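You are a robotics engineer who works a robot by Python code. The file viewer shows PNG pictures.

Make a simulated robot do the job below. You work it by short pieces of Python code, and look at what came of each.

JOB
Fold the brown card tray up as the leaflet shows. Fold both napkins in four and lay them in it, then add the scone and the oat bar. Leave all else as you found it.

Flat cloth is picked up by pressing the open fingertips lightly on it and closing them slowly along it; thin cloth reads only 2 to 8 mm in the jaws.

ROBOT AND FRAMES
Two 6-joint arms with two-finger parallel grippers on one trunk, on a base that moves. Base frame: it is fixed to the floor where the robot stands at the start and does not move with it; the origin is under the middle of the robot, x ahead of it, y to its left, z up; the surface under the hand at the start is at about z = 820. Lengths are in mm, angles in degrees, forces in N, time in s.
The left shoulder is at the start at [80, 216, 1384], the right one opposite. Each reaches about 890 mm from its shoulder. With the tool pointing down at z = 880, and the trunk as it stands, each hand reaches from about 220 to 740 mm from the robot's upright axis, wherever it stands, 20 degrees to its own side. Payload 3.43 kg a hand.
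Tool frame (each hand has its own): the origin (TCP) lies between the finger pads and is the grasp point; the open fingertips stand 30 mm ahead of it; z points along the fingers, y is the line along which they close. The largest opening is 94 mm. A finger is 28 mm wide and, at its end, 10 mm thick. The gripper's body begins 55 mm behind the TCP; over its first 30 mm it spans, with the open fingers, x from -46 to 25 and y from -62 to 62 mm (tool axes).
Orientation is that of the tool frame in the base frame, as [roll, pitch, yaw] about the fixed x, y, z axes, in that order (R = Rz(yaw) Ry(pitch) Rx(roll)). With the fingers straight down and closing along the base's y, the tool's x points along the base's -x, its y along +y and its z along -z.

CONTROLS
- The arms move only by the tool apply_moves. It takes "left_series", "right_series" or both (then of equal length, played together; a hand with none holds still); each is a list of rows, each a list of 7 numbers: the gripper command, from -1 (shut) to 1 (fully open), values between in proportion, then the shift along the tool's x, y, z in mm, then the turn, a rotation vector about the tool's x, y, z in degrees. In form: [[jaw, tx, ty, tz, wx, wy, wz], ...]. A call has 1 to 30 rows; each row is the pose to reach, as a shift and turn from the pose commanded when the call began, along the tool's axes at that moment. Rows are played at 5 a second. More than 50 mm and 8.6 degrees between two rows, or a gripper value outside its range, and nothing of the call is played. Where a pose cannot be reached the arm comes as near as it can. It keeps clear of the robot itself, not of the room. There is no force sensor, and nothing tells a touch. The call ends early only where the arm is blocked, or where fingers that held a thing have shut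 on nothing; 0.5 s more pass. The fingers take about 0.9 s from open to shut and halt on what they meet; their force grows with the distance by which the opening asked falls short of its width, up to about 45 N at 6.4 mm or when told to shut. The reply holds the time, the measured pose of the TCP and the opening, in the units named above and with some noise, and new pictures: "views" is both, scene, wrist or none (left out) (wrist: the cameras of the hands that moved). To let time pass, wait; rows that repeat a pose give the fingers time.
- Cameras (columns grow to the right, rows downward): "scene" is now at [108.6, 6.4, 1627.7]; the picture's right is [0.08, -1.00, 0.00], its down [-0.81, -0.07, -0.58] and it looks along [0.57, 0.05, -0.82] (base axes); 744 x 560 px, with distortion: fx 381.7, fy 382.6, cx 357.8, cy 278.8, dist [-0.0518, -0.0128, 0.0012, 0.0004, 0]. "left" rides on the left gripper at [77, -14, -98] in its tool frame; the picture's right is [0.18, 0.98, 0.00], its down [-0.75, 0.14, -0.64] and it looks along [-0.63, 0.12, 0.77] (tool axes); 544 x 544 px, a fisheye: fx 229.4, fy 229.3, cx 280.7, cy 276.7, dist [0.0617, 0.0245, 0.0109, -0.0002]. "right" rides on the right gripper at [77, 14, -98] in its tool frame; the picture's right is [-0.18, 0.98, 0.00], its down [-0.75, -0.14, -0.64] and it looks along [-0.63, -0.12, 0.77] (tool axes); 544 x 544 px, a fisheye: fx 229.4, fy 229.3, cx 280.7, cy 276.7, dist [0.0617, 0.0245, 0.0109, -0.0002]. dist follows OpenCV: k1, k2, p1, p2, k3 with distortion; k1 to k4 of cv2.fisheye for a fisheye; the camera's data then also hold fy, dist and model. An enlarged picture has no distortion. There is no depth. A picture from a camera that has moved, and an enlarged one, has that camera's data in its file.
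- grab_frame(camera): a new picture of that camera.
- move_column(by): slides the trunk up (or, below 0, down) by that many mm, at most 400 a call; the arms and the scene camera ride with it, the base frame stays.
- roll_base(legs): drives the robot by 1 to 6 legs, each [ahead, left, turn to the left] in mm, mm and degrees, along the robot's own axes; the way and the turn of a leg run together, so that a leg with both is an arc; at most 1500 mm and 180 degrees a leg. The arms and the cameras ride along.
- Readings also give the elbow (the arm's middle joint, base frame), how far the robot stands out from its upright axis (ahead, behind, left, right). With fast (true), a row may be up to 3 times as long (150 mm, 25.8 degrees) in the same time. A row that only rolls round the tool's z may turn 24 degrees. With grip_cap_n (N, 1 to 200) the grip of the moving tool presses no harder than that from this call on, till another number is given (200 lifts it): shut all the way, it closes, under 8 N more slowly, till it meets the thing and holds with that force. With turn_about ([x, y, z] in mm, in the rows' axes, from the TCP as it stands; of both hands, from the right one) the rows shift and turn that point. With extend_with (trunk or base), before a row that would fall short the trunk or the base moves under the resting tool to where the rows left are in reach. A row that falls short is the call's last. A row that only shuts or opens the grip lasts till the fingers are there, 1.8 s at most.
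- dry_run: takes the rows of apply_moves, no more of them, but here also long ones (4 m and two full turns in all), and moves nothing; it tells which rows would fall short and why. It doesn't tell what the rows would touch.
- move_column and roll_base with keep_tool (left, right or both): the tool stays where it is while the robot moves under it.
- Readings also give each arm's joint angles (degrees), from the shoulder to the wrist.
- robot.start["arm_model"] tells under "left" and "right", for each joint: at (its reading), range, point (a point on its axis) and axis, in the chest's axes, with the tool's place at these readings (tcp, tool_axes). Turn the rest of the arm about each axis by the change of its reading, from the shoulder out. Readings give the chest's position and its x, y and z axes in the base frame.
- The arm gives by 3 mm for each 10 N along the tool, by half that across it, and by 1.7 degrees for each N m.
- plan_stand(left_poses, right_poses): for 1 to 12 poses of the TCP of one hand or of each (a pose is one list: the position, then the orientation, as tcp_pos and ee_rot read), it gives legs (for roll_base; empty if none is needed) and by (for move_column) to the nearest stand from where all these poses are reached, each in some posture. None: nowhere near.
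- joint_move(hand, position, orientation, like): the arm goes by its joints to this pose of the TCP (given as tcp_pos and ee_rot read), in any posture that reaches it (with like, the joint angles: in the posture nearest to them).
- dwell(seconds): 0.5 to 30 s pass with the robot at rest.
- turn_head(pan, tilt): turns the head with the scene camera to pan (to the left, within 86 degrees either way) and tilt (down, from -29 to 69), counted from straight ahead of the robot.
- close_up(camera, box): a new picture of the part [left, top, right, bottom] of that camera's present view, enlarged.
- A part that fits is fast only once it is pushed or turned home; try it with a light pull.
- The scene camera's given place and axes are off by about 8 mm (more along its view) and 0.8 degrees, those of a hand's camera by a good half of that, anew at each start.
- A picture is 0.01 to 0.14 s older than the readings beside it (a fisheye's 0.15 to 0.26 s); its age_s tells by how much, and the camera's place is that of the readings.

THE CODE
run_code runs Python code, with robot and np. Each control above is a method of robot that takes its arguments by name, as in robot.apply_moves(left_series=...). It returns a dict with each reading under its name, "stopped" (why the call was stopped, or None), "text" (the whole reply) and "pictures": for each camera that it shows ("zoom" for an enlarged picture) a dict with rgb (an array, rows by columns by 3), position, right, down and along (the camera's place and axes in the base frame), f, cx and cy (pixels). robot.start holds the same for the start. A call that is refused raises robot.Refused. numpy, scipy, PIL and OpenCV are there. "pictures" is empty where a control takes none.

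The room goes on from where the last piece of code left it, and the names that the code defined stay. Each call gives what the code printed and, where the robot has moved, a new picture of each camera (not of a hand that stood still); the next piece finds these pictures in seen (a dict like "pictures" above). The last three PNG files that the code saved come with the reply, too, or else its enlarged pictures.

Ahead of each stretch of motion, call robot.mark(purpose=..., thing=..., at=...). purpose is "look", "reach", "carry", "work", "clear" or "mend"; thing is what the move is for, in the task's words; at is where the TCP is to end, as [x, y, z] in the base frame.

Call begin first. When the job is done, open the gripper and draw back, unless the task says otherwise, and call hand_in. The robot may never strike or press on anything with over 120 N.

Request:
begin()

```text
The code runs in /workdir/runs/start0.
time_s: 0.0
left_tcp_pos: [569.8, 340.8, 977.9]
left_ee_rot: [-180.0, 0.0, 180.0]
left_finger_gap: 93.9
left_joint angles: [14.3, 27.8, 0.0, 87.4, 0.0, -115.2, -14.4]
left_elbow: [276.0, 266.0, 1081.0]
right_tcp_pos: [604.8, -168.7, 974.4]
right_ee_rot: [-180.0, 0.0, 180.0]
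right_finger_gap: 93.9
right_joint angles: [-5.1, 31.1, 0.0, 81.3, 0.0, -112.3, 5.1]
right_elbow: [298.0, -195.9, 1093.0]
trunk travel left (down, up): [-716.0, 124.0]
robot x, y, heading: [-1.6, 0.8, -0.0]
stands out: [650.0, 330.0, 400.0, 300.0]
chest position: [0.4, 0.1, 1384.3]
chest axes: [[1.0, 0.0, -0.0003], [0.0, 1.0, 0.0], [0.0003, 0.0, 1.0]]
head pan, tilt: [4.7, 54.8]
at 0 s; pictures: scene, right, left
```

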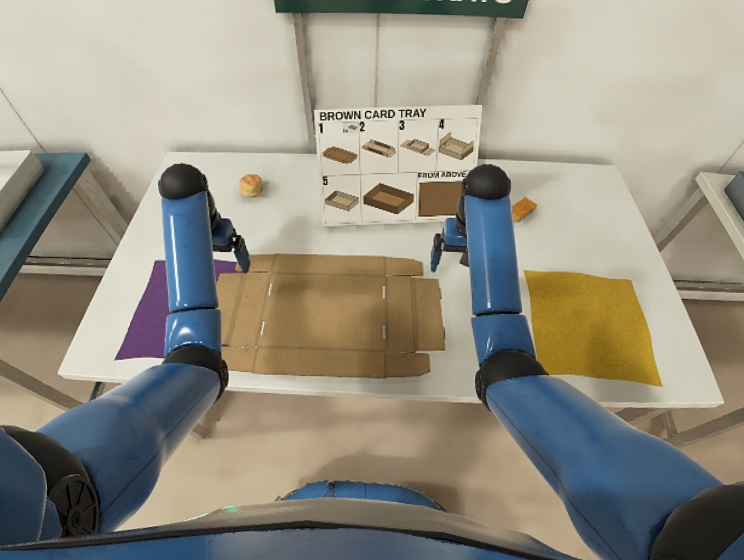

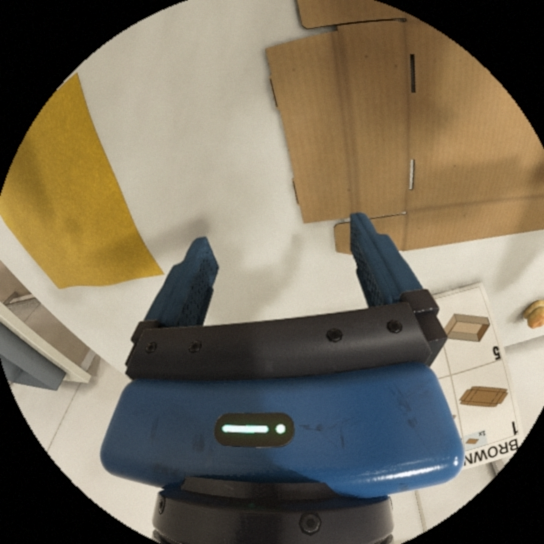

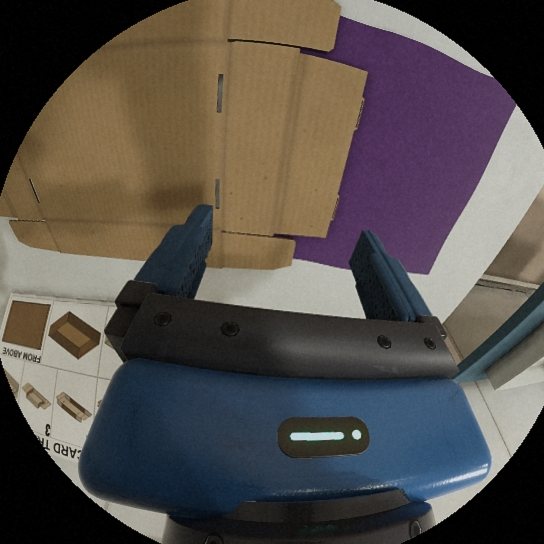

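```python
print(robot.start.keys())
print(robot.start['text'])
print(robot.start['arm_model'])
r=robot.close_up(camera='scene', box=[305,95,495,235])
print(r['pictures'].keys())
for k,v in r['pictures'].items():
    print({a:(b if a!='rgb' else b.shape) for a,b in v.items()})
```

```text
dict_keys(['stopped', 'text', 'time_s', 'left_tcp_pos', 'left_ee_rot', 'left_finger_gap', 'left_joint angles', 'left_elbow', 'right_tcp_pos', 'right_ee_rot', 'right_finger_gap', 'right_joint angles', 'right_elbow', 'trunk travel left (down, up)', 'robot x, y, heading', 'stands out', 'chest position', 'chest axes', 'head pan, tilt', 'pictures', 'arm_model'])
time_s: 0.0
left_tcp_pos: [569.8, 340.8, 977.9]
left_ee_rot: [-180.0, 0.0, 180.0]
left_finger_gap: 93.9
left_joint angles: [14.3, 27.8, 0.0, 87.4, 0.0, -115.2, -14.4]
left_elbow: [276.0, 266.0, 1081.0]
right_tcp_pos: [604.8, -168.7, 974.4]
right_ee_rot: [-180.0, 0.0, 180.0]
right_finger_gap: 93.9
right_joint angles: [-5.1, 31.1, 0.0, 81.3, 0.0, -112.3, 5.1]
right_elbow: [298.0, -195.9, 1093.0]
trunk travel left (down, up): [-716.0, 124.0]
robot x, y, heading: [-1.6, 0.8, -0.0]
stands out: [650.0, 330.0, 400.0, 300.0]
chest position: [0.4, 0.1, 1384.3]
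chest axes: [[1.0, 0.0, -0.0003], [0.0, 1.0, 0.0], [0.0003, 0.0, 1.0]]
head pan, tilt: [4.7, 54.8]
{'left': {'at': [14.34, 27.84, 0.0, 87.41, 0.0, -115.19, -14.38], 'range': [[-107.0, 107.0], [-66.0, 124.0], [0.0, 0.0], [2.0, 147.0], [-164.0, 164.0], [-115.0, 115.0], [-172.0, 172.0]], 'point': [[79.6, 215.6, 102.1], [79.6, 215.6, 0.2], [128.8, 228.2, -95.9], [275.4, 265.6, -302.9], [379.7, 292.3, -293.0], [568.9, 340.7, -200.8], [569.0, 340.7, -270.8]], 'axis': [[-0.0003, 0.0, 1.0], [0.2477, -0.9688, 0.0], [0.0, 0.0, 0.0], [0.2477, -0.9688, 0.0], [-0.8762, -0.224, -0.4268], [0.2477, -0.9688, 0.0], [-0.0013, -0.0004, 1.0]], 'slides': [False, False, False, False, False, False, False], 'tcp': [569.2, 340.7, -405.8], 'tool_axes': [[-1.0, 0.0007, -0.0013], [0.0007, 1.0, 0.0004], [0.0013, 0.0004, -1.0]]}, 'right': {'at': [-5.11, 31.08, 0.0, 81.28, -0.02, -112.34, 5.12], 'range': [[-107.0, 107.0], [-66.0, 124.0], [0.0, 0.0], [2.0, 147.0], [-164.0, 164.0], [-115.0, 115.0], [-172.0, 172.0]], 'point': [[79.6, -215.7, 102.1], [79.6, -215.7, 0.2], [135.5, -210.7, -92.9], [297.6, -196.2, -291.0], [405.2, -186.5, -286.6], [604.1, -168.7, -204.4], [604.2, -168.8, -274.4]], 'axis': [[0.0003, 0.0, -1.0], [0.0891, -0.996, 0.0], [0.0, 0.0, 0.0], [0.0891, -0.996, 0.0], [0.921, 0.0824, 0.3806], [0.089, -0.996, 0.0003], [0.0006, -0.0002, -1.0]], 'slides': [False, False, False, False, False, False, False], 'tcp': [604.2, -168.8, -409.4], 'tool_axes': [[-1.0, 0.0002, -0.0006], [0.0002, 1.0, -0.0002], [0.0006, -0.0002, -1.0]]}}
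dict_keys(['zoom'])
{'position': array([ 108.6,    6.4, 1627.7]), 'right': array([ 0.0818, -0.9966,  0.    ]), 'down': array([-0.8142, -0.0668, -0.5767]), 'along': array([ 0.5747,  0.0472, -0.817 ]), 'f': 1464.6, 'cx': 205.8, 'cy': 726.2, 'age_s': 0.052, 'rgb': (564, 744, 3)}
at 0 s; pictures: 002_zoom.png
```

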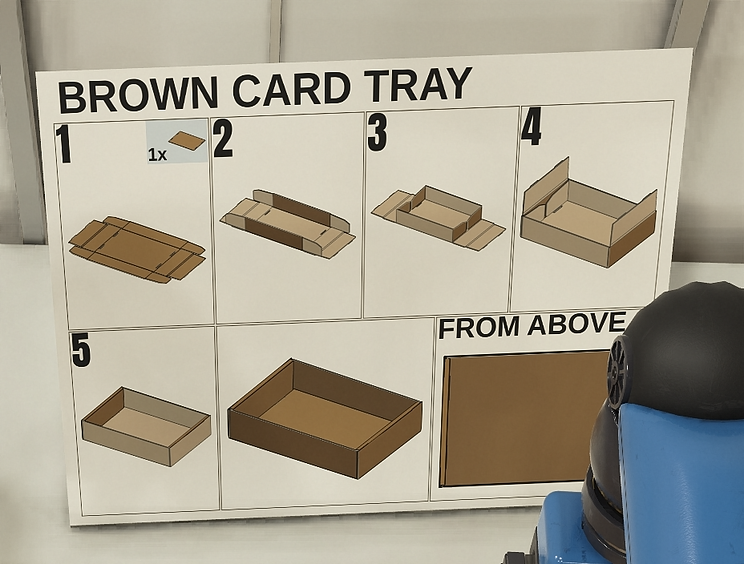

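```python
from PIL import Image
def save(p,name):
    Image.fromarray(p['rgb']).save(name)
Z={}
for n,b in [('l12',[316,115,400,175]),('l34',[396,115,480,175]),('l56',[320,170,420,225])]:
    r=robot.close_up(camera='scene', box=b); Z[n]=r['pictures']['zoom']; save(Z[n],n+'.png')
```

```text
at 0 s; pictures: l12.png, l34.png, l56.png
```

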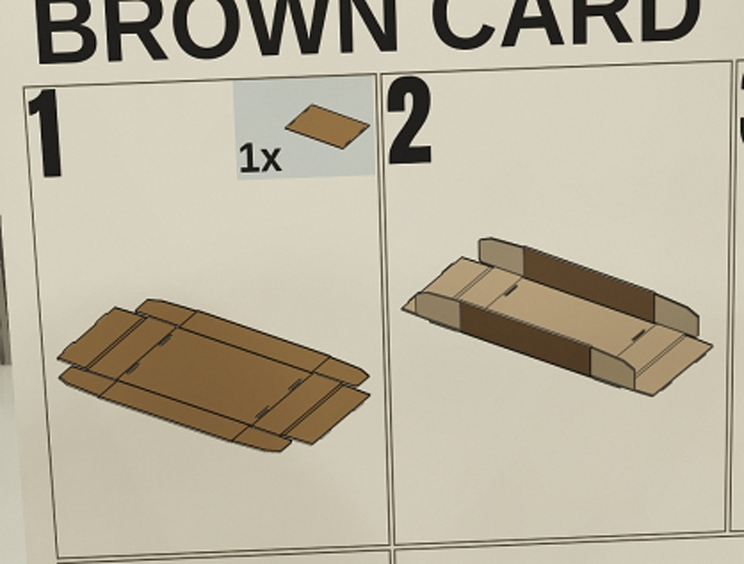

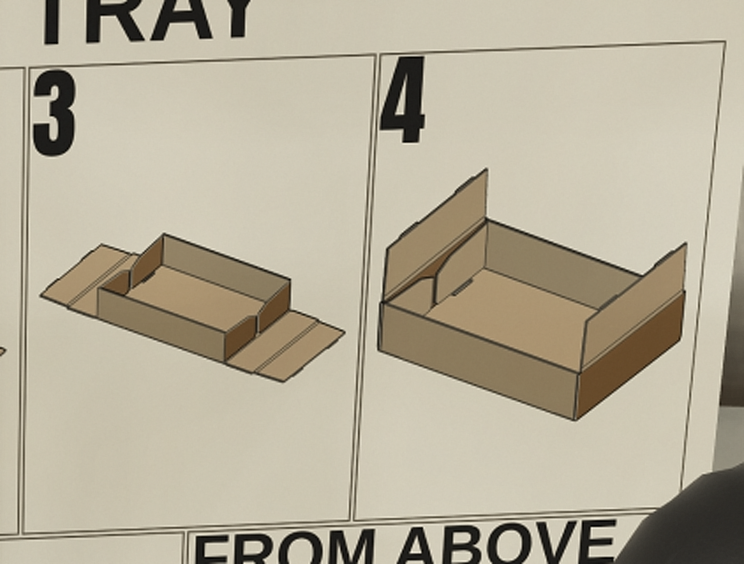

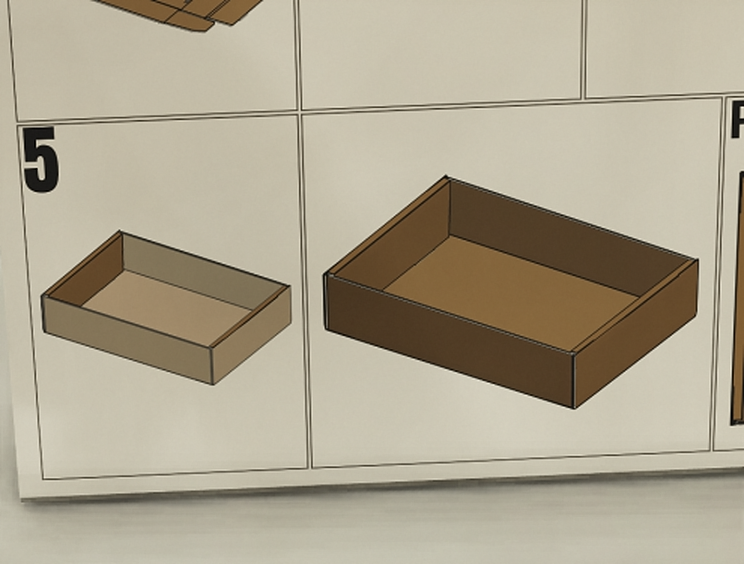

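```python
for n,b in [('blank',[200,230,460,400]),('bl_l',[200,240,330,390]),('bl_r',[340,240,470,390])]:
    r=robot.close_up(camera='scene', box=b); Z[n]=r['pictures']['zoom']; save(Z[n],n+'.png')
    print({a:(b if a!='rgb' else b.shape) for a,b in Z[n].items()})
for k,v in robot.start['pictures'].items():
    print(k,{a:(b if a!='rgb' else b.shape) for a,b in v.items()})
```

```text
{'position': array([ 108.6,    6.4, 1627.7]), 'right': array([ 0.0818, -0.9966,  0.    ]), 'down': array([-0.8142, -0.0668, -0.5767]), 'along': array([ 0.5747,  0.0472, -0.817 ]), 'f': 1078.6, 'cx': 452.7, 'cy': 178.4, 'age_s': 0.052, 'rgb': (564, 744, 3)}
{'position': array([ 108.6,    6.4, 1627.7]), 'right': array([ 0.0818, -0.9966,  0.    ]), 'down': array([-0.8142, -0.0668, -0.5767]), 'along': array([ 0.5747,  0.0472, -0.817 ]), 'f': 1420.1, 'cx': 721.5, 'cy': 146.0, 'age_s': 0.052, 'rgb': (564, 744, 3)}
{'position': array([ 108.6,    6.4, 1627.7]), 'right': array([ 0.0818, -0.9966,  0.    ]), 'down': array([-0.8142, -0.0668, -0.5767]), 'along': array([ 0.5747,  0.0472, -0.817 ]), 'f': 1429.3, 'cx': 193.6, 'cy': 145.6, 'age_s': 0.052, 'rgb': (564, 744, 3)}
scene {'position': array([ 108.6,    6.4, 1627.7]), 'right': array([ 0.0818, -0.9966,  0.    ]), 'down': array([-0.8142, -0.0668, -0.5767]), 'along': array([ 0.5747,  0.0472, -0.817 ]), 'f': 381.7, 'cx': 357.8, 'cy': 278.8, 'fy': 382.6, 'dist': array([-0.0518, -0.0128,  0.0012,  0.0004,  0.    ]), 'model': 'radial', 'age_s': 0.052, 'rgb': (560, 744, 3)}
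right {'position': array([ 527.6, -154.8, 1072.2]), 'right': array([ 0.1838,  0.983 , -0.0012]), 'down': array([ 0.7532, -0.14  ,  0.6428]), 'along': array([ 0.6316, -0.119 , -0.766 ]), 'f': 229.4, 'cx': 280.7, 'cy': 276.7, 'fy': 229.3, 'dist': array([ 0.0617,  0.0245,  0.0109, -0.0002]), 'model': 'fisheye', 'age_s': 0.202, 'rgb': (544, 544, 3)}
left {'position': array([ 492.8,  326.8, 1075.1]), 'right': array([-1.841e-01,  9.829e-01, -8.000e-04]), 'down': array([0.7526, 0.1415, 0.643 ]), 'along': array([ 0.6322,  0.1177, -0.7658]), 'f': 229.4, 'cx': 280.7, 'cy': 276.7, 'fy': 229.3, 'dist': array([ 0.0617,  0.0245,  0.0109, -0.0002]), 'model': 'fisheye', 'age_s': 0.197, 'rgb': (544, 544, 3)}
at 0 s; pictures: blank.png, bl_l.png, bl_r.png
```

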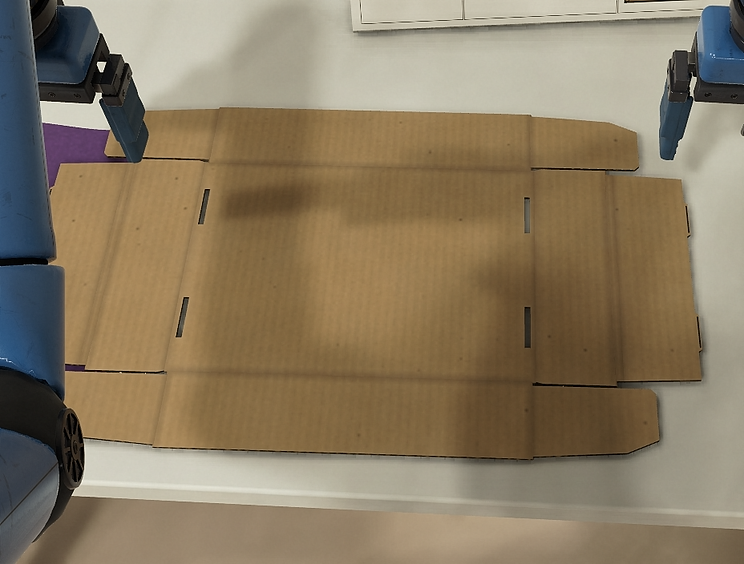

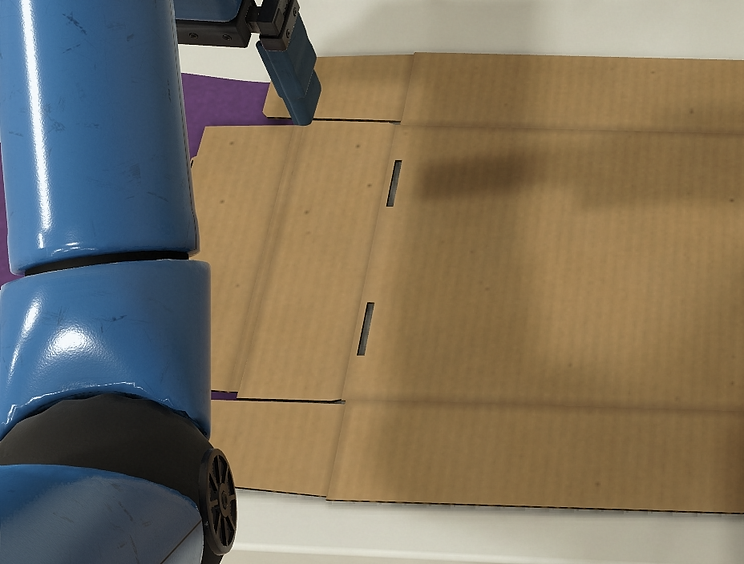

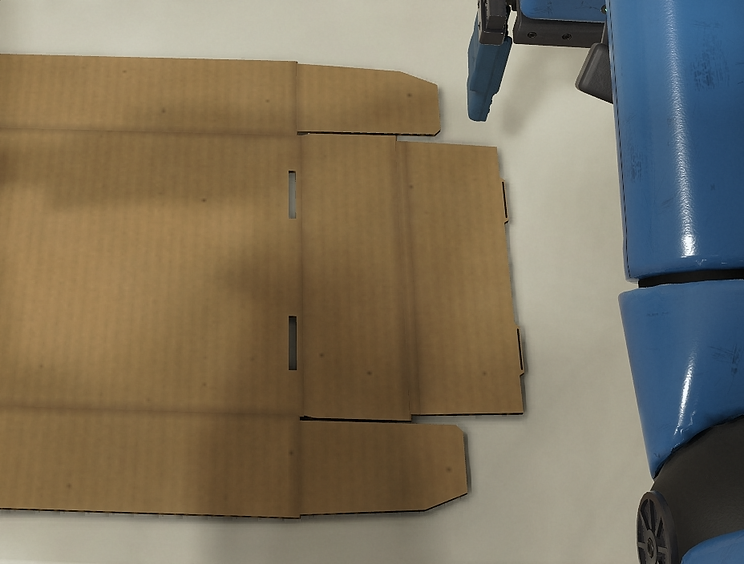

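```python
import cv2
from scipy.spatial.transform import Rotation as Rot
np.set_printoptions(precision=1,suppress=True,linewidth=150)
def ray(p,u,v):
    f=p['f']; fy=p.get('fy',f)
    if p.get('model')=='fisheye':
        K=np.array([[f,0,p['cx']],[0,fy,p['cy']],[0,0,1.]])
        xd=(u-p['cx'])/f; yd=(v-p['cy'])/fy
        td=np.hypot(xd,yd); k=p['dist']; t=td
        for _ in range(30):
            g=t*(1+k[0]*t**2+k[1]*t**4+k[2]*t**6+k[3]*t**8)-td
            dg=1+3*k[0]*t**2+5*k[1]*t**4+7*k[2]*t**6+9*k[3]*t**8
            t-=g/dg
        s=np.sin(t)/max(td,1e-9); c=np.array([xd*s,yd*s,np.cos(t)])
    elif p.get('model')=='radial':
        K=np.array([[f,0,p['cx']],[0,fy,p['cy']],[0,0,1.]])
        q=cv2.undistortPoints(np.array([[[u,v]]],float),K,np.array(p['dist'],float))[0,0]
        c=np.array([q[0],q[1],1.])
    else:
        c=np.array([(u-p['cx'])/f,(v-p['cy'])/f,1.])
    d=c[0]*np.array(p['right'])+c[1]*np.array(p['down'])+c[2]*np.array(p['along'])
    return np.array(p['position'],float),d/np.linalg.norm(d)
def proj(p,X):
    X=np.atleast_2d(np.array(X,float))
    d=X-np.array(p['position'])
    c=np.stack([d@p['right'],d@p['down'],d@p['along']],1)
    f=p['f']; fy=p.get('fy',f)
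    if p.get('model')=='fisheye':
        r=np.hypot(c[:,0],c[:,1]); t=np.arctan2(r,c[:,2]); k=p['dist']
        td=t*(1+k[0]*t**2+k[1]*t**4+k[2]*t**6+k[3]*t**8)
        x=c[:,0]/np.maximum(r,1e-9)*td; y=c[:,1]/np.maximum(r,1e-9)*td
    else:
        x=c[:,0]/c[:,2]; y=c[:,1]/c[:,2]
        if p.get('model')=='radial':
            k1,k2,p1,p2,k3=p['dist']; r2=x*x+y*y; g=1+k1*r2+k2*r2*r2+k3*r2**3
            x,y=x*g+2*p1*x*y+p2*(r2+2*x*x), y*g+p1*(r2+2*y*y)+2*p2*x*y
    return np.stack([f*x+p['cx'],fy*y+p['cy']],1)
def onz(p,u,v,z=820):
    o,d=ray(p,u,v); return o+d*(z-o[2])/d[2]
def tri(*obs):
    A=np.zeros((3,3));b=np.zeros(3);R=[]
    for p,u,v in obs:
        o,d=ray(p,u,v);M=np.eye(3)-np.outer(d,d);A+=M;b+=M@o;R.append((o,M))
    X=np.linalg.solve(A,b)
    return X,[round(float(np.linalg.norm(M@(X-o))),1) for o,M in R]
def zoom(cam,box,name=None):
    r=robot.close_up(camera=cam, box=[int(x) for x in box]); p=r['pictures']['zoom']
    if name: Z[name]=p; save(p,name+'.png')
    return p
p=Z['blank']
for n,(u,v) in dict(farL=(220,108),farR=(531,115),nearL=(153,446),nearR=(533,458),baseFL=(210,161),baseFR=(532,169),baseNL=(165,372),baseNR=(534,383),endRF=(681,180),endRN=(702,380),earRF=(638,168),earRN=(657,392),spineF=(609,172),spineN=(617,385)).items():
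    print(n,onz(p,u,v,822))
zoom('right',[250,0,480,270],'rz');zoom('left',[180,0,400,280],'lz')
```

```text
farL [739.4 282.  822. ]
farR [755.2 -15.4 822. ]
nearL [402.3 264.5 822. ]
nearR [416.8 -30.5 822. ]
baseFL [676.6 278.3 822. ]
baseFR [691.9 -18.9 822. ]
baseNL [464.6 269.9 822. ]
baseNR [479.5 -28.9 822. ]
endRF [ 690.6 -155.   822. ]
endRN [ 493.2 -164.   822. ]
earRF [ 701.  -116.1  822. ]
earRN [ 479.7 -127.5  822. ]
spineF [694.3 -89.5 822. ]
spineN [483.2 -95.6 822. ]
at 0 s; pictures: rz.png, lz.png
```

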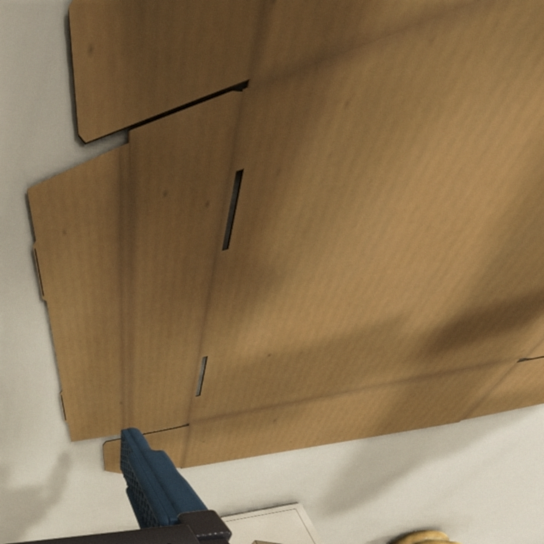

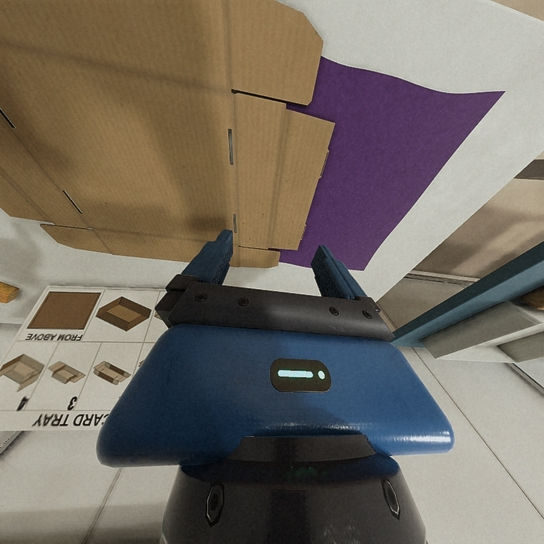

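```python
def topview(p,x0,x1,y0,y1,z=822,s=2.0,grid=50):
    # image: up = +x, left = +y
    H=int((x1-x0)*s);W=int((y1-y0)*s)
    yy,xx=np.meshgrid(y1-(np.arange(W)+.5)/s,x1-(np.arange(H)+.5)/s)
    P=np.stack([xx.ravel(),yy.ravel(),np.full(xx.size,z)],1)
    uv=proj(p,P).astype(np.float32)
    im=cv2.remap(p['rgb'],uv[:,0].reshape(H,W),uv[:,1].reshape(H,W),cv2.INTER_CUBIC)
    im=np.ascontiguousarray(im)
    if grid:
        for x in np.arange(np.ceil(x0/grid)*grid,x1,grid):
            r=int((x1-x)*s); cv2.line(im,(0,r),(8,r),(255,0,0),1); cv2.putText(im,str(int(x)),(10,r+4),0,0.4,(255,0,0),1)
            for y in np.arange(np.ceil(y0/grid)*grid,y1,grid):
                c=int((y1-y)*s); cv2.drawMarker(im,(c,r),(255,0,0),cv2.MARKER_CROSS,5,1)
        for y in np.arange(np.ceil(y0/grid)*grid,y1,grid):
            c=int((y1-y)*s); cv2.putText(im,str(int(y)),(c-12,12),0,0.4,(255,0,0),1)
    return im
S0=robot.start['pictures']
for k in ['left','right']:
    Image.fromarray(topview(S0[k],360,800,-220,480,s=1.6)).save('top_'+k+'.png')
Image.fromarray(topview(Z['blank'],360,800,-220,480,s=1.6)).save('top_s.png')
```

```text
at 0 s; pictures: top_left.png, top_right.png, top_s.png
```

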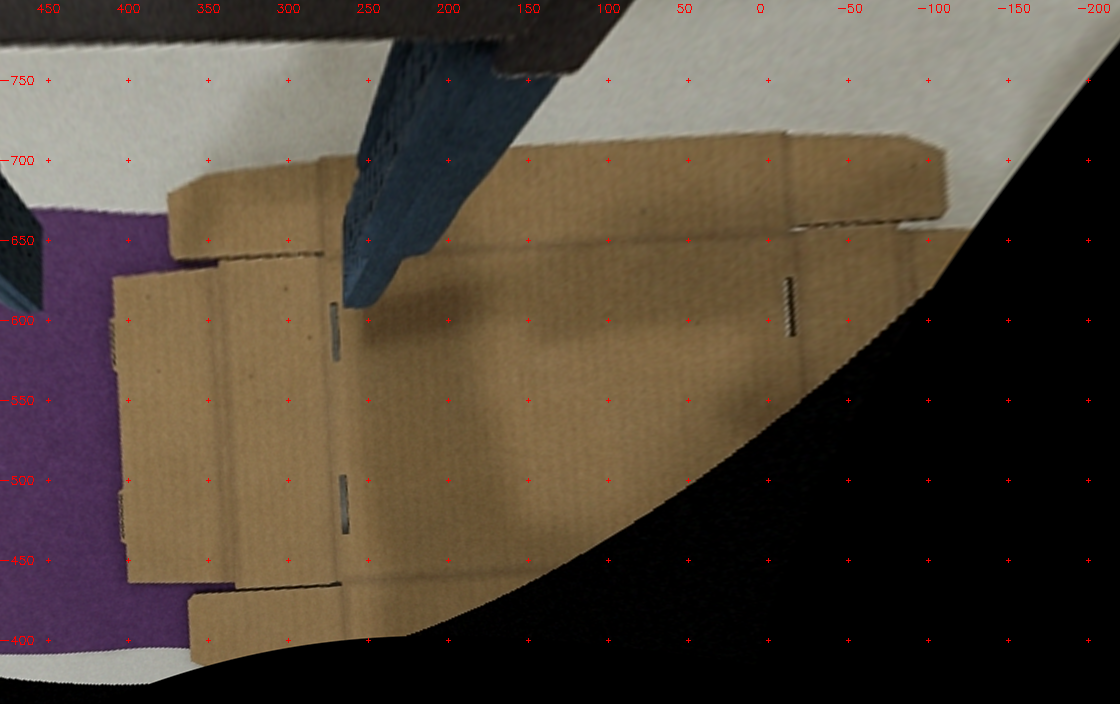

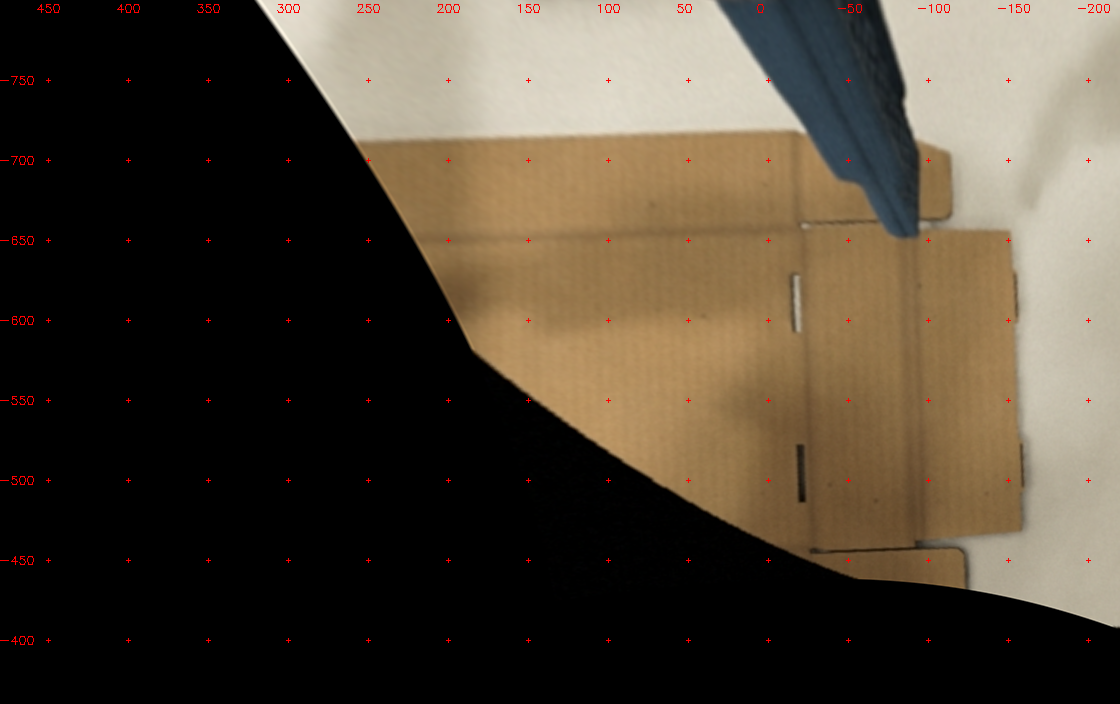

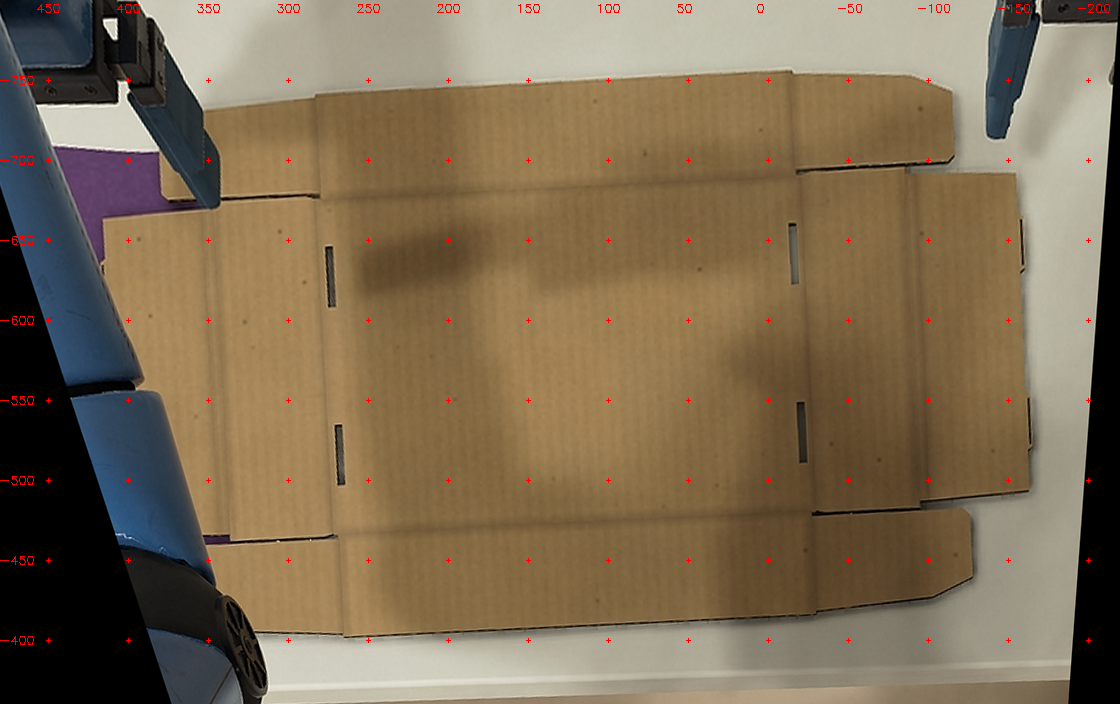

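```python
def Rof(e): return Rot.from_euler('xyz',e,degrees=True).as_matrix()
def draw(p,pts,name,col=(255,0,0),sc=1):
    im=np.ascontiguousarray(p['rgb'].copy())
    if sc!=1: im=cv2.resize(im,None,fx=sc,fy=sc,interpolation=cv2.INTER_CUBIC)
    for u,v in proj(p,pts):
        cv2.drawMarker(im,(int(round((u+.5)*sc-.5)),int(round((v+.5)*sc-.5))),col,cv2.MARKER_CROSS,7,1)
    Image.fromarray(im).save(name)
def fingerpts(pos,e,gap):
    R=Rof(e);P=[]
    for s in(1,-1):
        for x in(-14,14):
            for y in (gap/2,gap/2+10):
                P.append(np.array(pos)+R@np.array([x,s*y,30]))
    return np.array(P)
st=robot.start
FL=fingerpts(st['left_tcp_pos'],st['left_ee_rot'],93.9);FR=fingerpts(st['right_tcp_pos'],st['right_ee_rot'],93.9)
p=zoom('scene',[200,205,290,285]);Z['fl']=p;draw(p,FL,'a.png')
p=zoom('scene',[410,205,500,285]);Z['fr']=p;draw(p,FR,'b.png')
draw(S0['right'],FR,'c.png',sc=2)
```

```text
at 0 s; pictures: a.png, b.png, c.png
```

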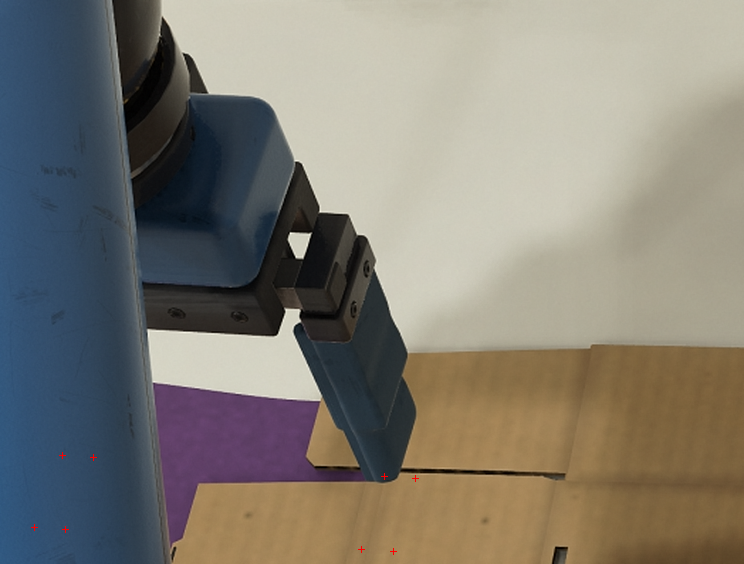

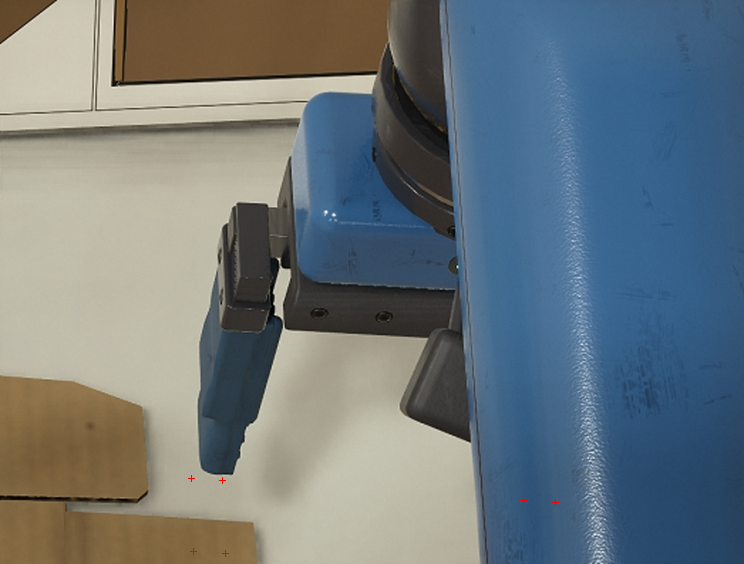

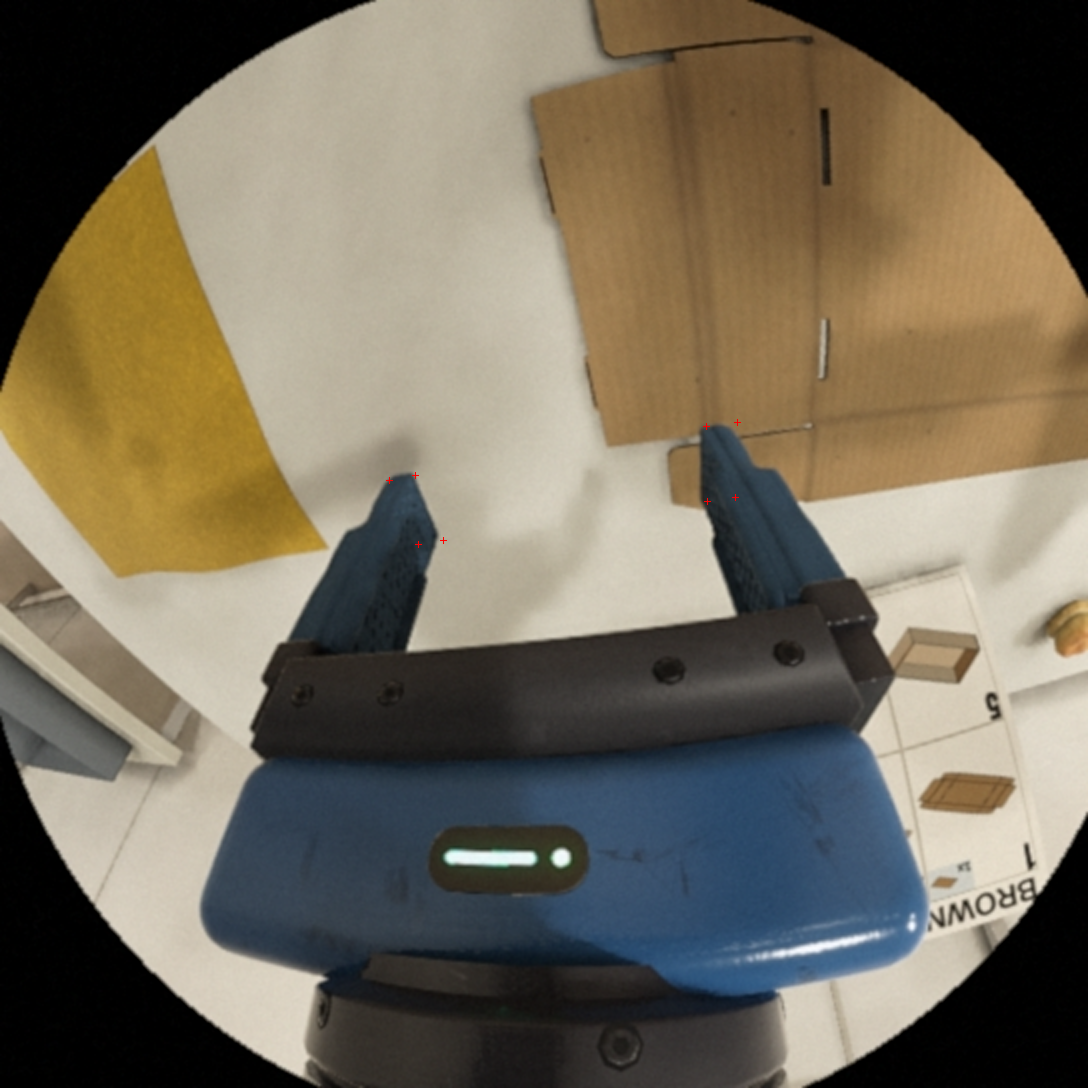

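```python
for n,c,b in [('r1','right',[255,10,345,120]),('r2','right',[330,130,440,260]),('l1','left',[300,20,400,140])]:
    p=zoom(c,b,n); print({a:(b if a!='rgb' else b.shape) for a,b in p.items()})
```

```text
{'position': array([ 527.6, -154.8, 1072.2]), 'right': array([ 0.2,  1. , -0. ]), 'down': array([ 0.8, -0.1,  0.6]), 'along': array([ 0.6, -0.1, -0.8]), 'f': 547.3, 'cx': 200.7, 'cy': 971.0, 'age_s': 0.202, 'rgb': (544, 544, 3)}
{'position': array([ 527.6, -154.8, 1072.2]), 'right': array([ 0.2,  1. , -0. ]), 'down': array([ 0.8, -0.1,  0.6]), 'along': array([ 0.6, -0.1, -0.8]), 'f': 723.3, 'cx': -131.3, 'cy': 597.3, 'age_s': 0.202, 'rgb': (544, 544, 3)}
{'position': array([ 492.8,  326.8, 1075.1]), 'right': array([-0.2,  1. , -0. ]), 'down': array([0.8, 0.1, 0.6]), 'along': array([ 0.6,  0.1, -0.8]), 'f': 494.7, 'cx': 46.6, 'cy': 870.1, 'age_s': 0.197, 'rgb': (544, 544, 3)}
at 0 s; pictures: r1.png, r2.png, l1.png
```

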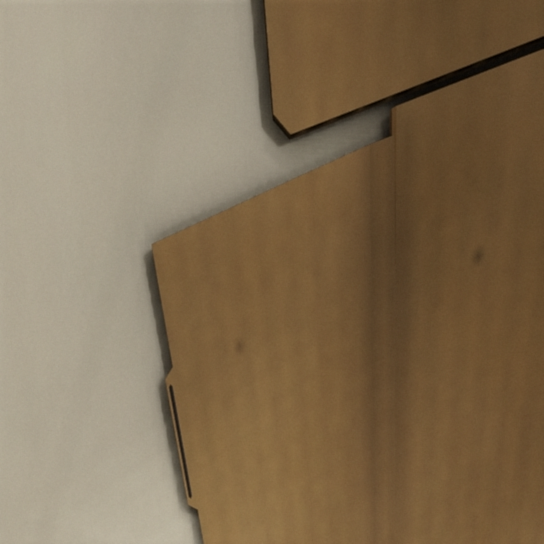

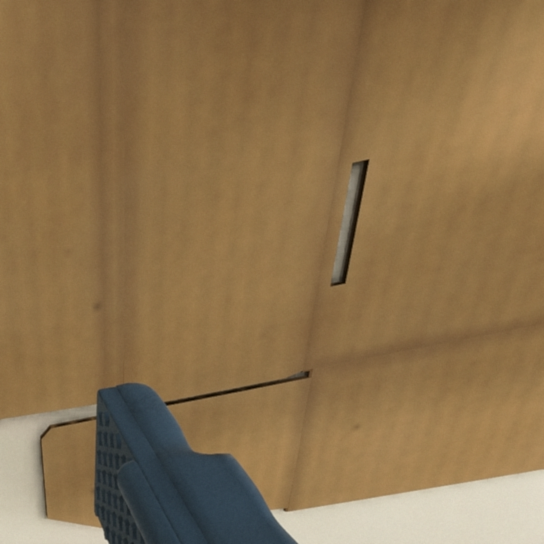

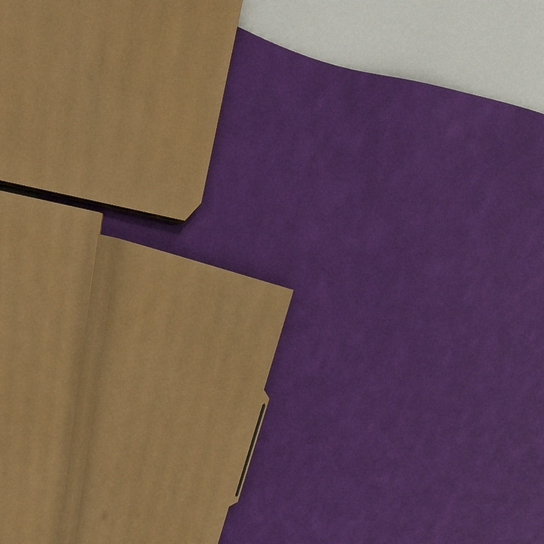

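```python
def tv2mm(c,r): return np.array([800-(r+.5)/1.6,480-(c+.5)/1.6])
feat={ # scene, right, left  (top view px)
'slotRF':[(793,253),(796,303),(790,306)],
'slotRN':[(802,432),(801,473),None],
'slotLF':[(330,276),None,(335,332)],
'slotLN':[(339,455),None,(344,504)],
'farR':[(792,71),(796,130),(787,131)],
'farL':[(316,95),None,(320,156)],
'endRF':[(1016,173),(1010,231),None],
'endRN':[(1029,490),(1022,530),None],
'endLF':[(103,218),None,(114,277)],
'earRF':[(950,160),(949,216),(944,215)],
'earRN':[(968,511),(963,550),None],
's1':[(645,153),(652,204),(643,212)],
's2':[(699,269),(703,316),(697,323)],
's3':[(279,231),None,(286,288)],
's4':[(304,282),None,(310,337)],
's5':[(244,321),None,(251,375)],
's6':[(138,239),None,(149,297)],
's7':[(150,315),None,(158,370)],
's8':[(879,459),(876,500),None],
's9':[(831,443),(829,484),None],
's10':[(921,233),(919,285),None],
's11':[(993,450),(986,493),None],
'notchLN':[(333,536),None,(340,584)],
'notchRN':[(814,513),(811,551),None],
}
cams=['scene','right','left']
def patch(cam,base,xy,z=822,h=22,s=5):
    C=np.array([[xy[0]+a*h,xy[1]+b*h,z] for a in(-1,1) for b in(-1,1)])
    uv=proj(base,C); lo=uv.min(0)-2; hi=uv.max(0)+2
    H,W=base['rgb'].shape[:2]
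    lo=np.maximum(lo,0);hi=np.minimum(hi,[W,H])
    p=robot.close_up(camera=cam,box=[int(lo[0]),int(lo[1]),int(hi[0]),int(hi[1])])['pictures']['zoom']
    return topview(p,xy[0]-h,xy[0]+h,xy[1]-h,xy[1]+h,z=z,s=s,grid=0)
PT={}
for n,v in feat.items():
    for c,q in zip(cams,v):
        if q is not None:
            try: PT[n,c]=patch(c,S0[c],tv2mm(*q))
            except Exception as e: print(n,c,e)
obs=[]
tiles=[]
for n,v in feat.items():
    a=PT[n,'scene']; g=cv2.cvtColor(a,cv2.COLOR_RGB2GRAY).astype(np.float32)
    hw=105 if n.startswith('slot') else 45
    hh=100 if n.startswith('slot') else 45
    hw=45
    T=g[110-hh:110+hh,110-hw:110+hw]
    xy=tv2mm(*v[0]); obs.append((n,'scene',proj(S0['scene'],[xy[0],xy[1],822])[0]))
    row=[a]
    for c,q in zip(cams[1:],v[1:]):
        if q is None or (n,c) not in PT: continue
        b=PT[n,c].copy(); gb=cv2.cvtColor(b,cv2.COLOR_RGB2GRAY).astype(np.float32)
        m=cv2.matchTemplate(gb,T,cv2.TM_CCOEFF_NORMED); _,mx,_,loc=cv2.minMaxLoc(m)
        du,dv=(loc[0]+hw-110)/5,(loc[1]+hh-110)/5
        xy=tv2mm(*q)-np.array([dv,du])
        print(n,c,round(mx,2),du,dv)
        if mx>0.6 and abs(du)<3 and abs(dv)<3: obs.append((n,c,proj(S0[c],[xy[0],xy[1],822])[0]))
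        row.append(b)
    tiles+=row
while len(tiles)%8: tiles.append(np.zeros_like(tiles[0]))
Image.fromarray(np.vstack([np.hstack(tiles[i:i+8]) for i in range(0,len(tiles),8)])).save('a.png')
```

```text
slotRF right 0.6 -1.0 -0.8
slotRF left 0.31 0.8 0.4
slotRN right 0.66 -0.4 0.0
slotLF left 0.52 -1.0 -0.8
slotLN left 0.56 -1.2 -0.2
farR right 0.91 -13.0 -1.6
farR left 0.99 -1.6 -0.8
farL left 0.99 -1.0 0.0
endRF right 0.97 0.4 -1.8
endRN right 0.9 -0.6 -2.0
endLF left 0.99 -2.0 -1.0
earRF right 0.94 -1.0 -1.0
earRF left 0.9 -2.8 -0.4
earRN right 0.69 -0.4 -2.2
s1 right 0.96 -1.0 -0.8
s1 left 0.91 -0.2 -1.4
s2 right 0.98 -1.0 -1.2
s2 left 0.96 -0.2 -1.0
s3 left 0.85 -1.6 -0.8
s4 left 0.91 -1.4 -0.6
s5 left 0.83 -1.2 -0.6
s6 left 0.8 -2.4 -1.0
s7 left 0.81 -0.8 -0.8
s8 right 0.88 -0.6 -0.6
s9 right 0.88 -0.4 -0.6
s10 right 0.96 -0.6 -1.0
s11 right 0.91 -0.2 -1.0
notchLN left 0.89 -2.4 -0.8
notchRN right 0.95 0.2 -0.6
at 0 s; pictures: a.png
```

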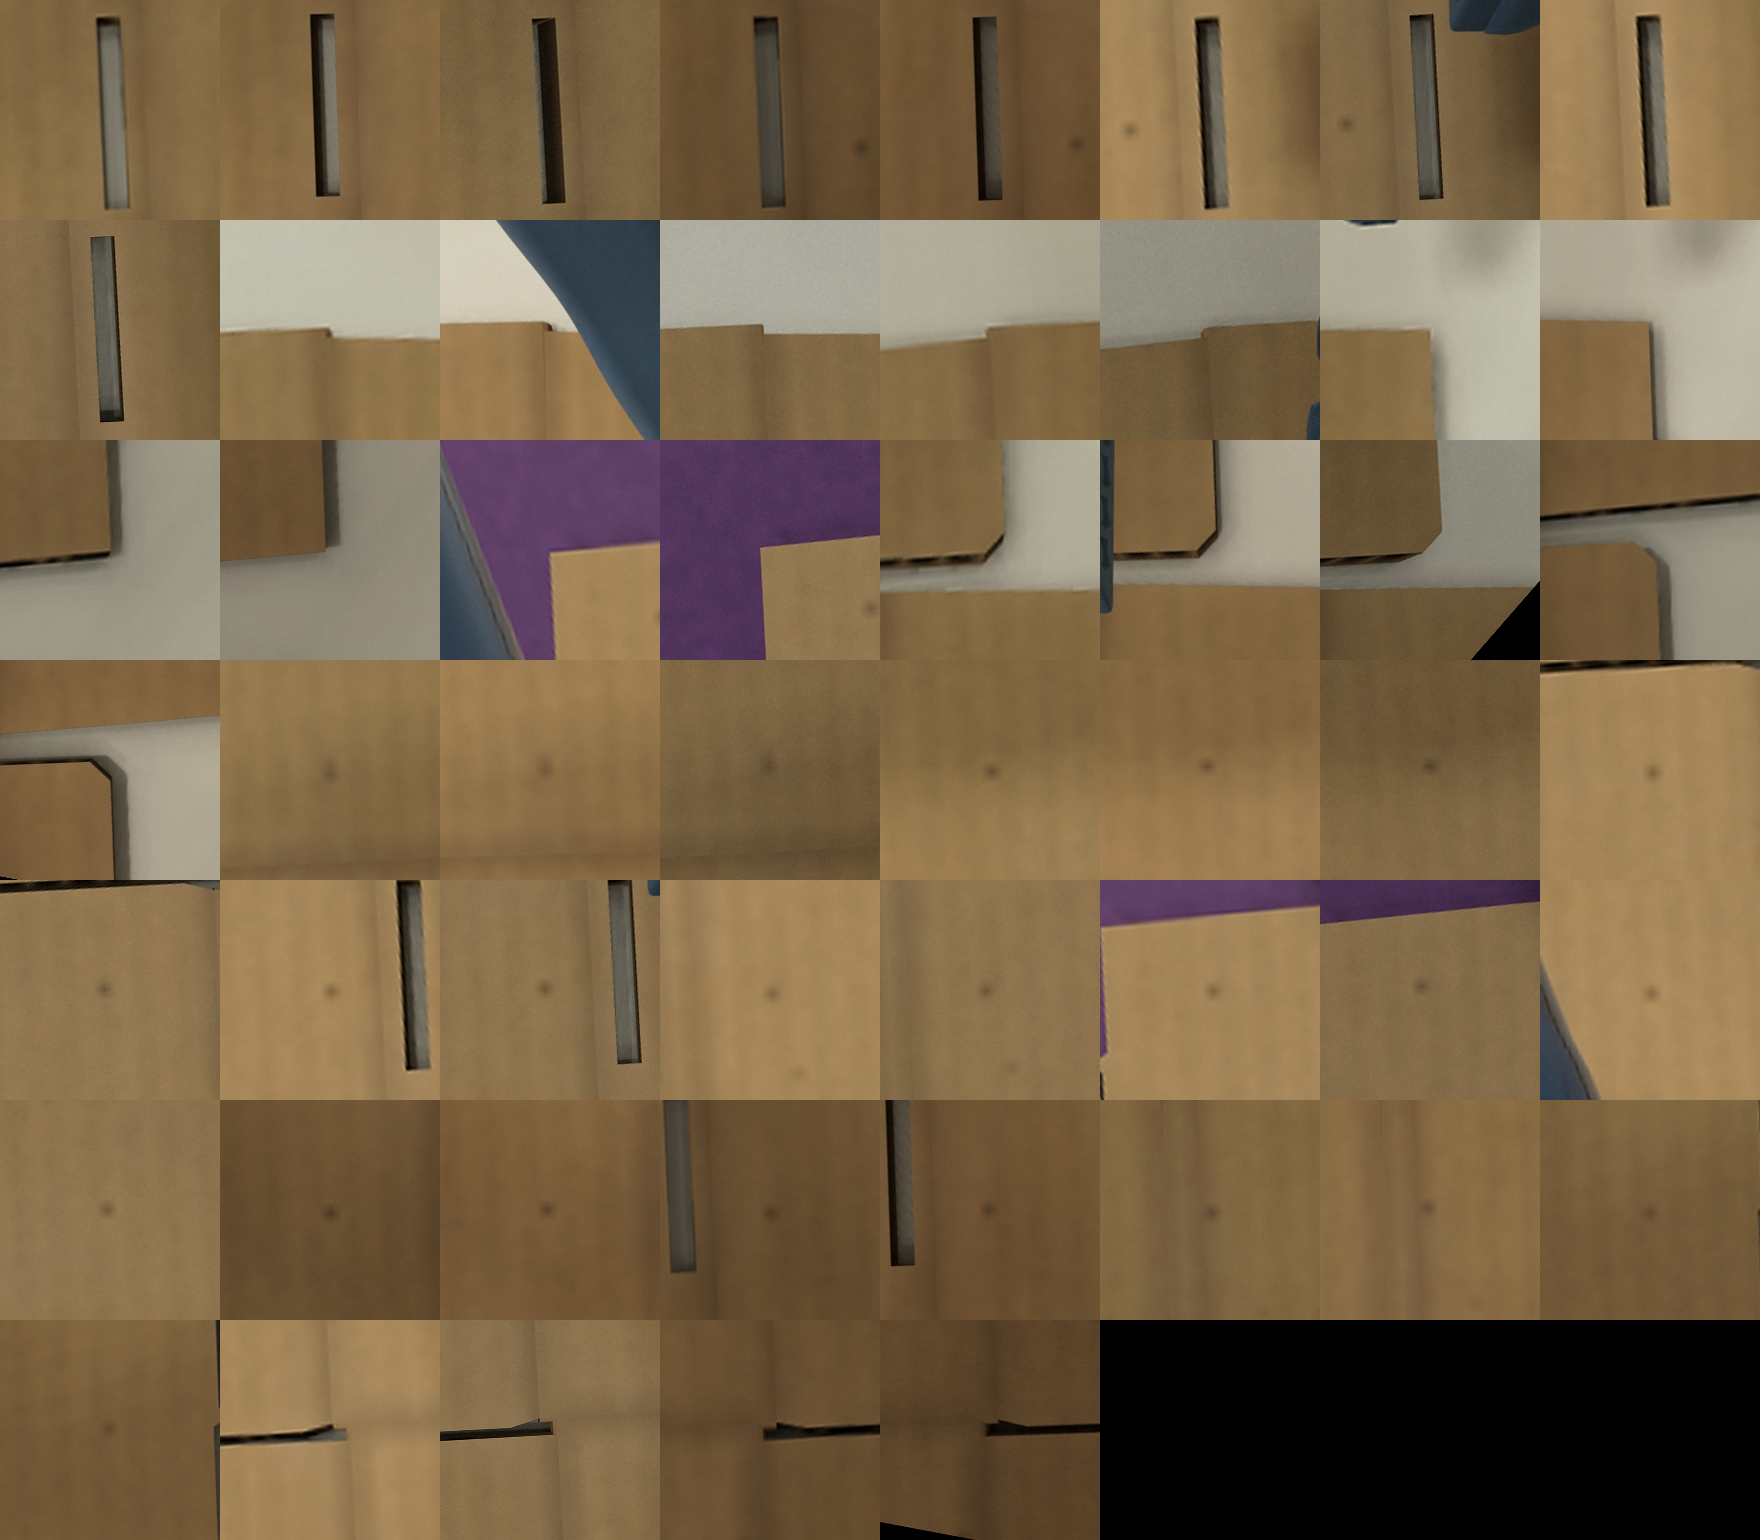

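```python
def lookat(p,X,h=30,N=500):
    # virtual pinhole aimed at X from a picture
    o=np.array(p['position']);a=np.array(X)-o;d=np.linalg.norm(a);a/=d
    r=np.array(p['right'])-a*(a@p['right']);r/=np.linalg.norm(r);dn=np.cross(a,r)
    f=N/2/(h/d)
    uu,vv=np.meshgrid(np.arange(N)-N/2,np.arange(N)-N/2)
    P=o+(a[None]+uu.reshape(-1,1)/f*r+vv.reshape(-1,1)/f*dn)*d
    uv=proj(p,P).astype(np.float32)
    im=cv2.remap(p['rgb'],uv[:,0].reshape(N,N),uv[:,1].reshape(N,N),cv2.INTER_CUBIC)
    return dict(position=o,right=r,down=dn,along=a,f=f,cx=N/2,cy=N/2,rgb=im)
ims=[]
TZ={}
for c,F,bx in [('right',FR,[[165,220,235,290],[330,200,400,270]]),('left',FL,[[160,190,230,260],[335,215,405,285]])]:
    for i,b in enumerate(bx):
        p=zoom(c,b);TZ[c,i]=p
        im=np.ascontiguousarray(p['rgb'].copy())
        for u,v in proj(p,F): cv2.drawMarker(im,(int(round(u)),int(round(v))),(255,0,0),cv2.MARKER_CROSS,7,1)
        ims.append(im)
Image.fromarray(np.vstack([np.hstack(ims[:2]),np.hstack(ims[2:])])).save('a.png')
```

```text
at 0 s; pictures: a.png
```

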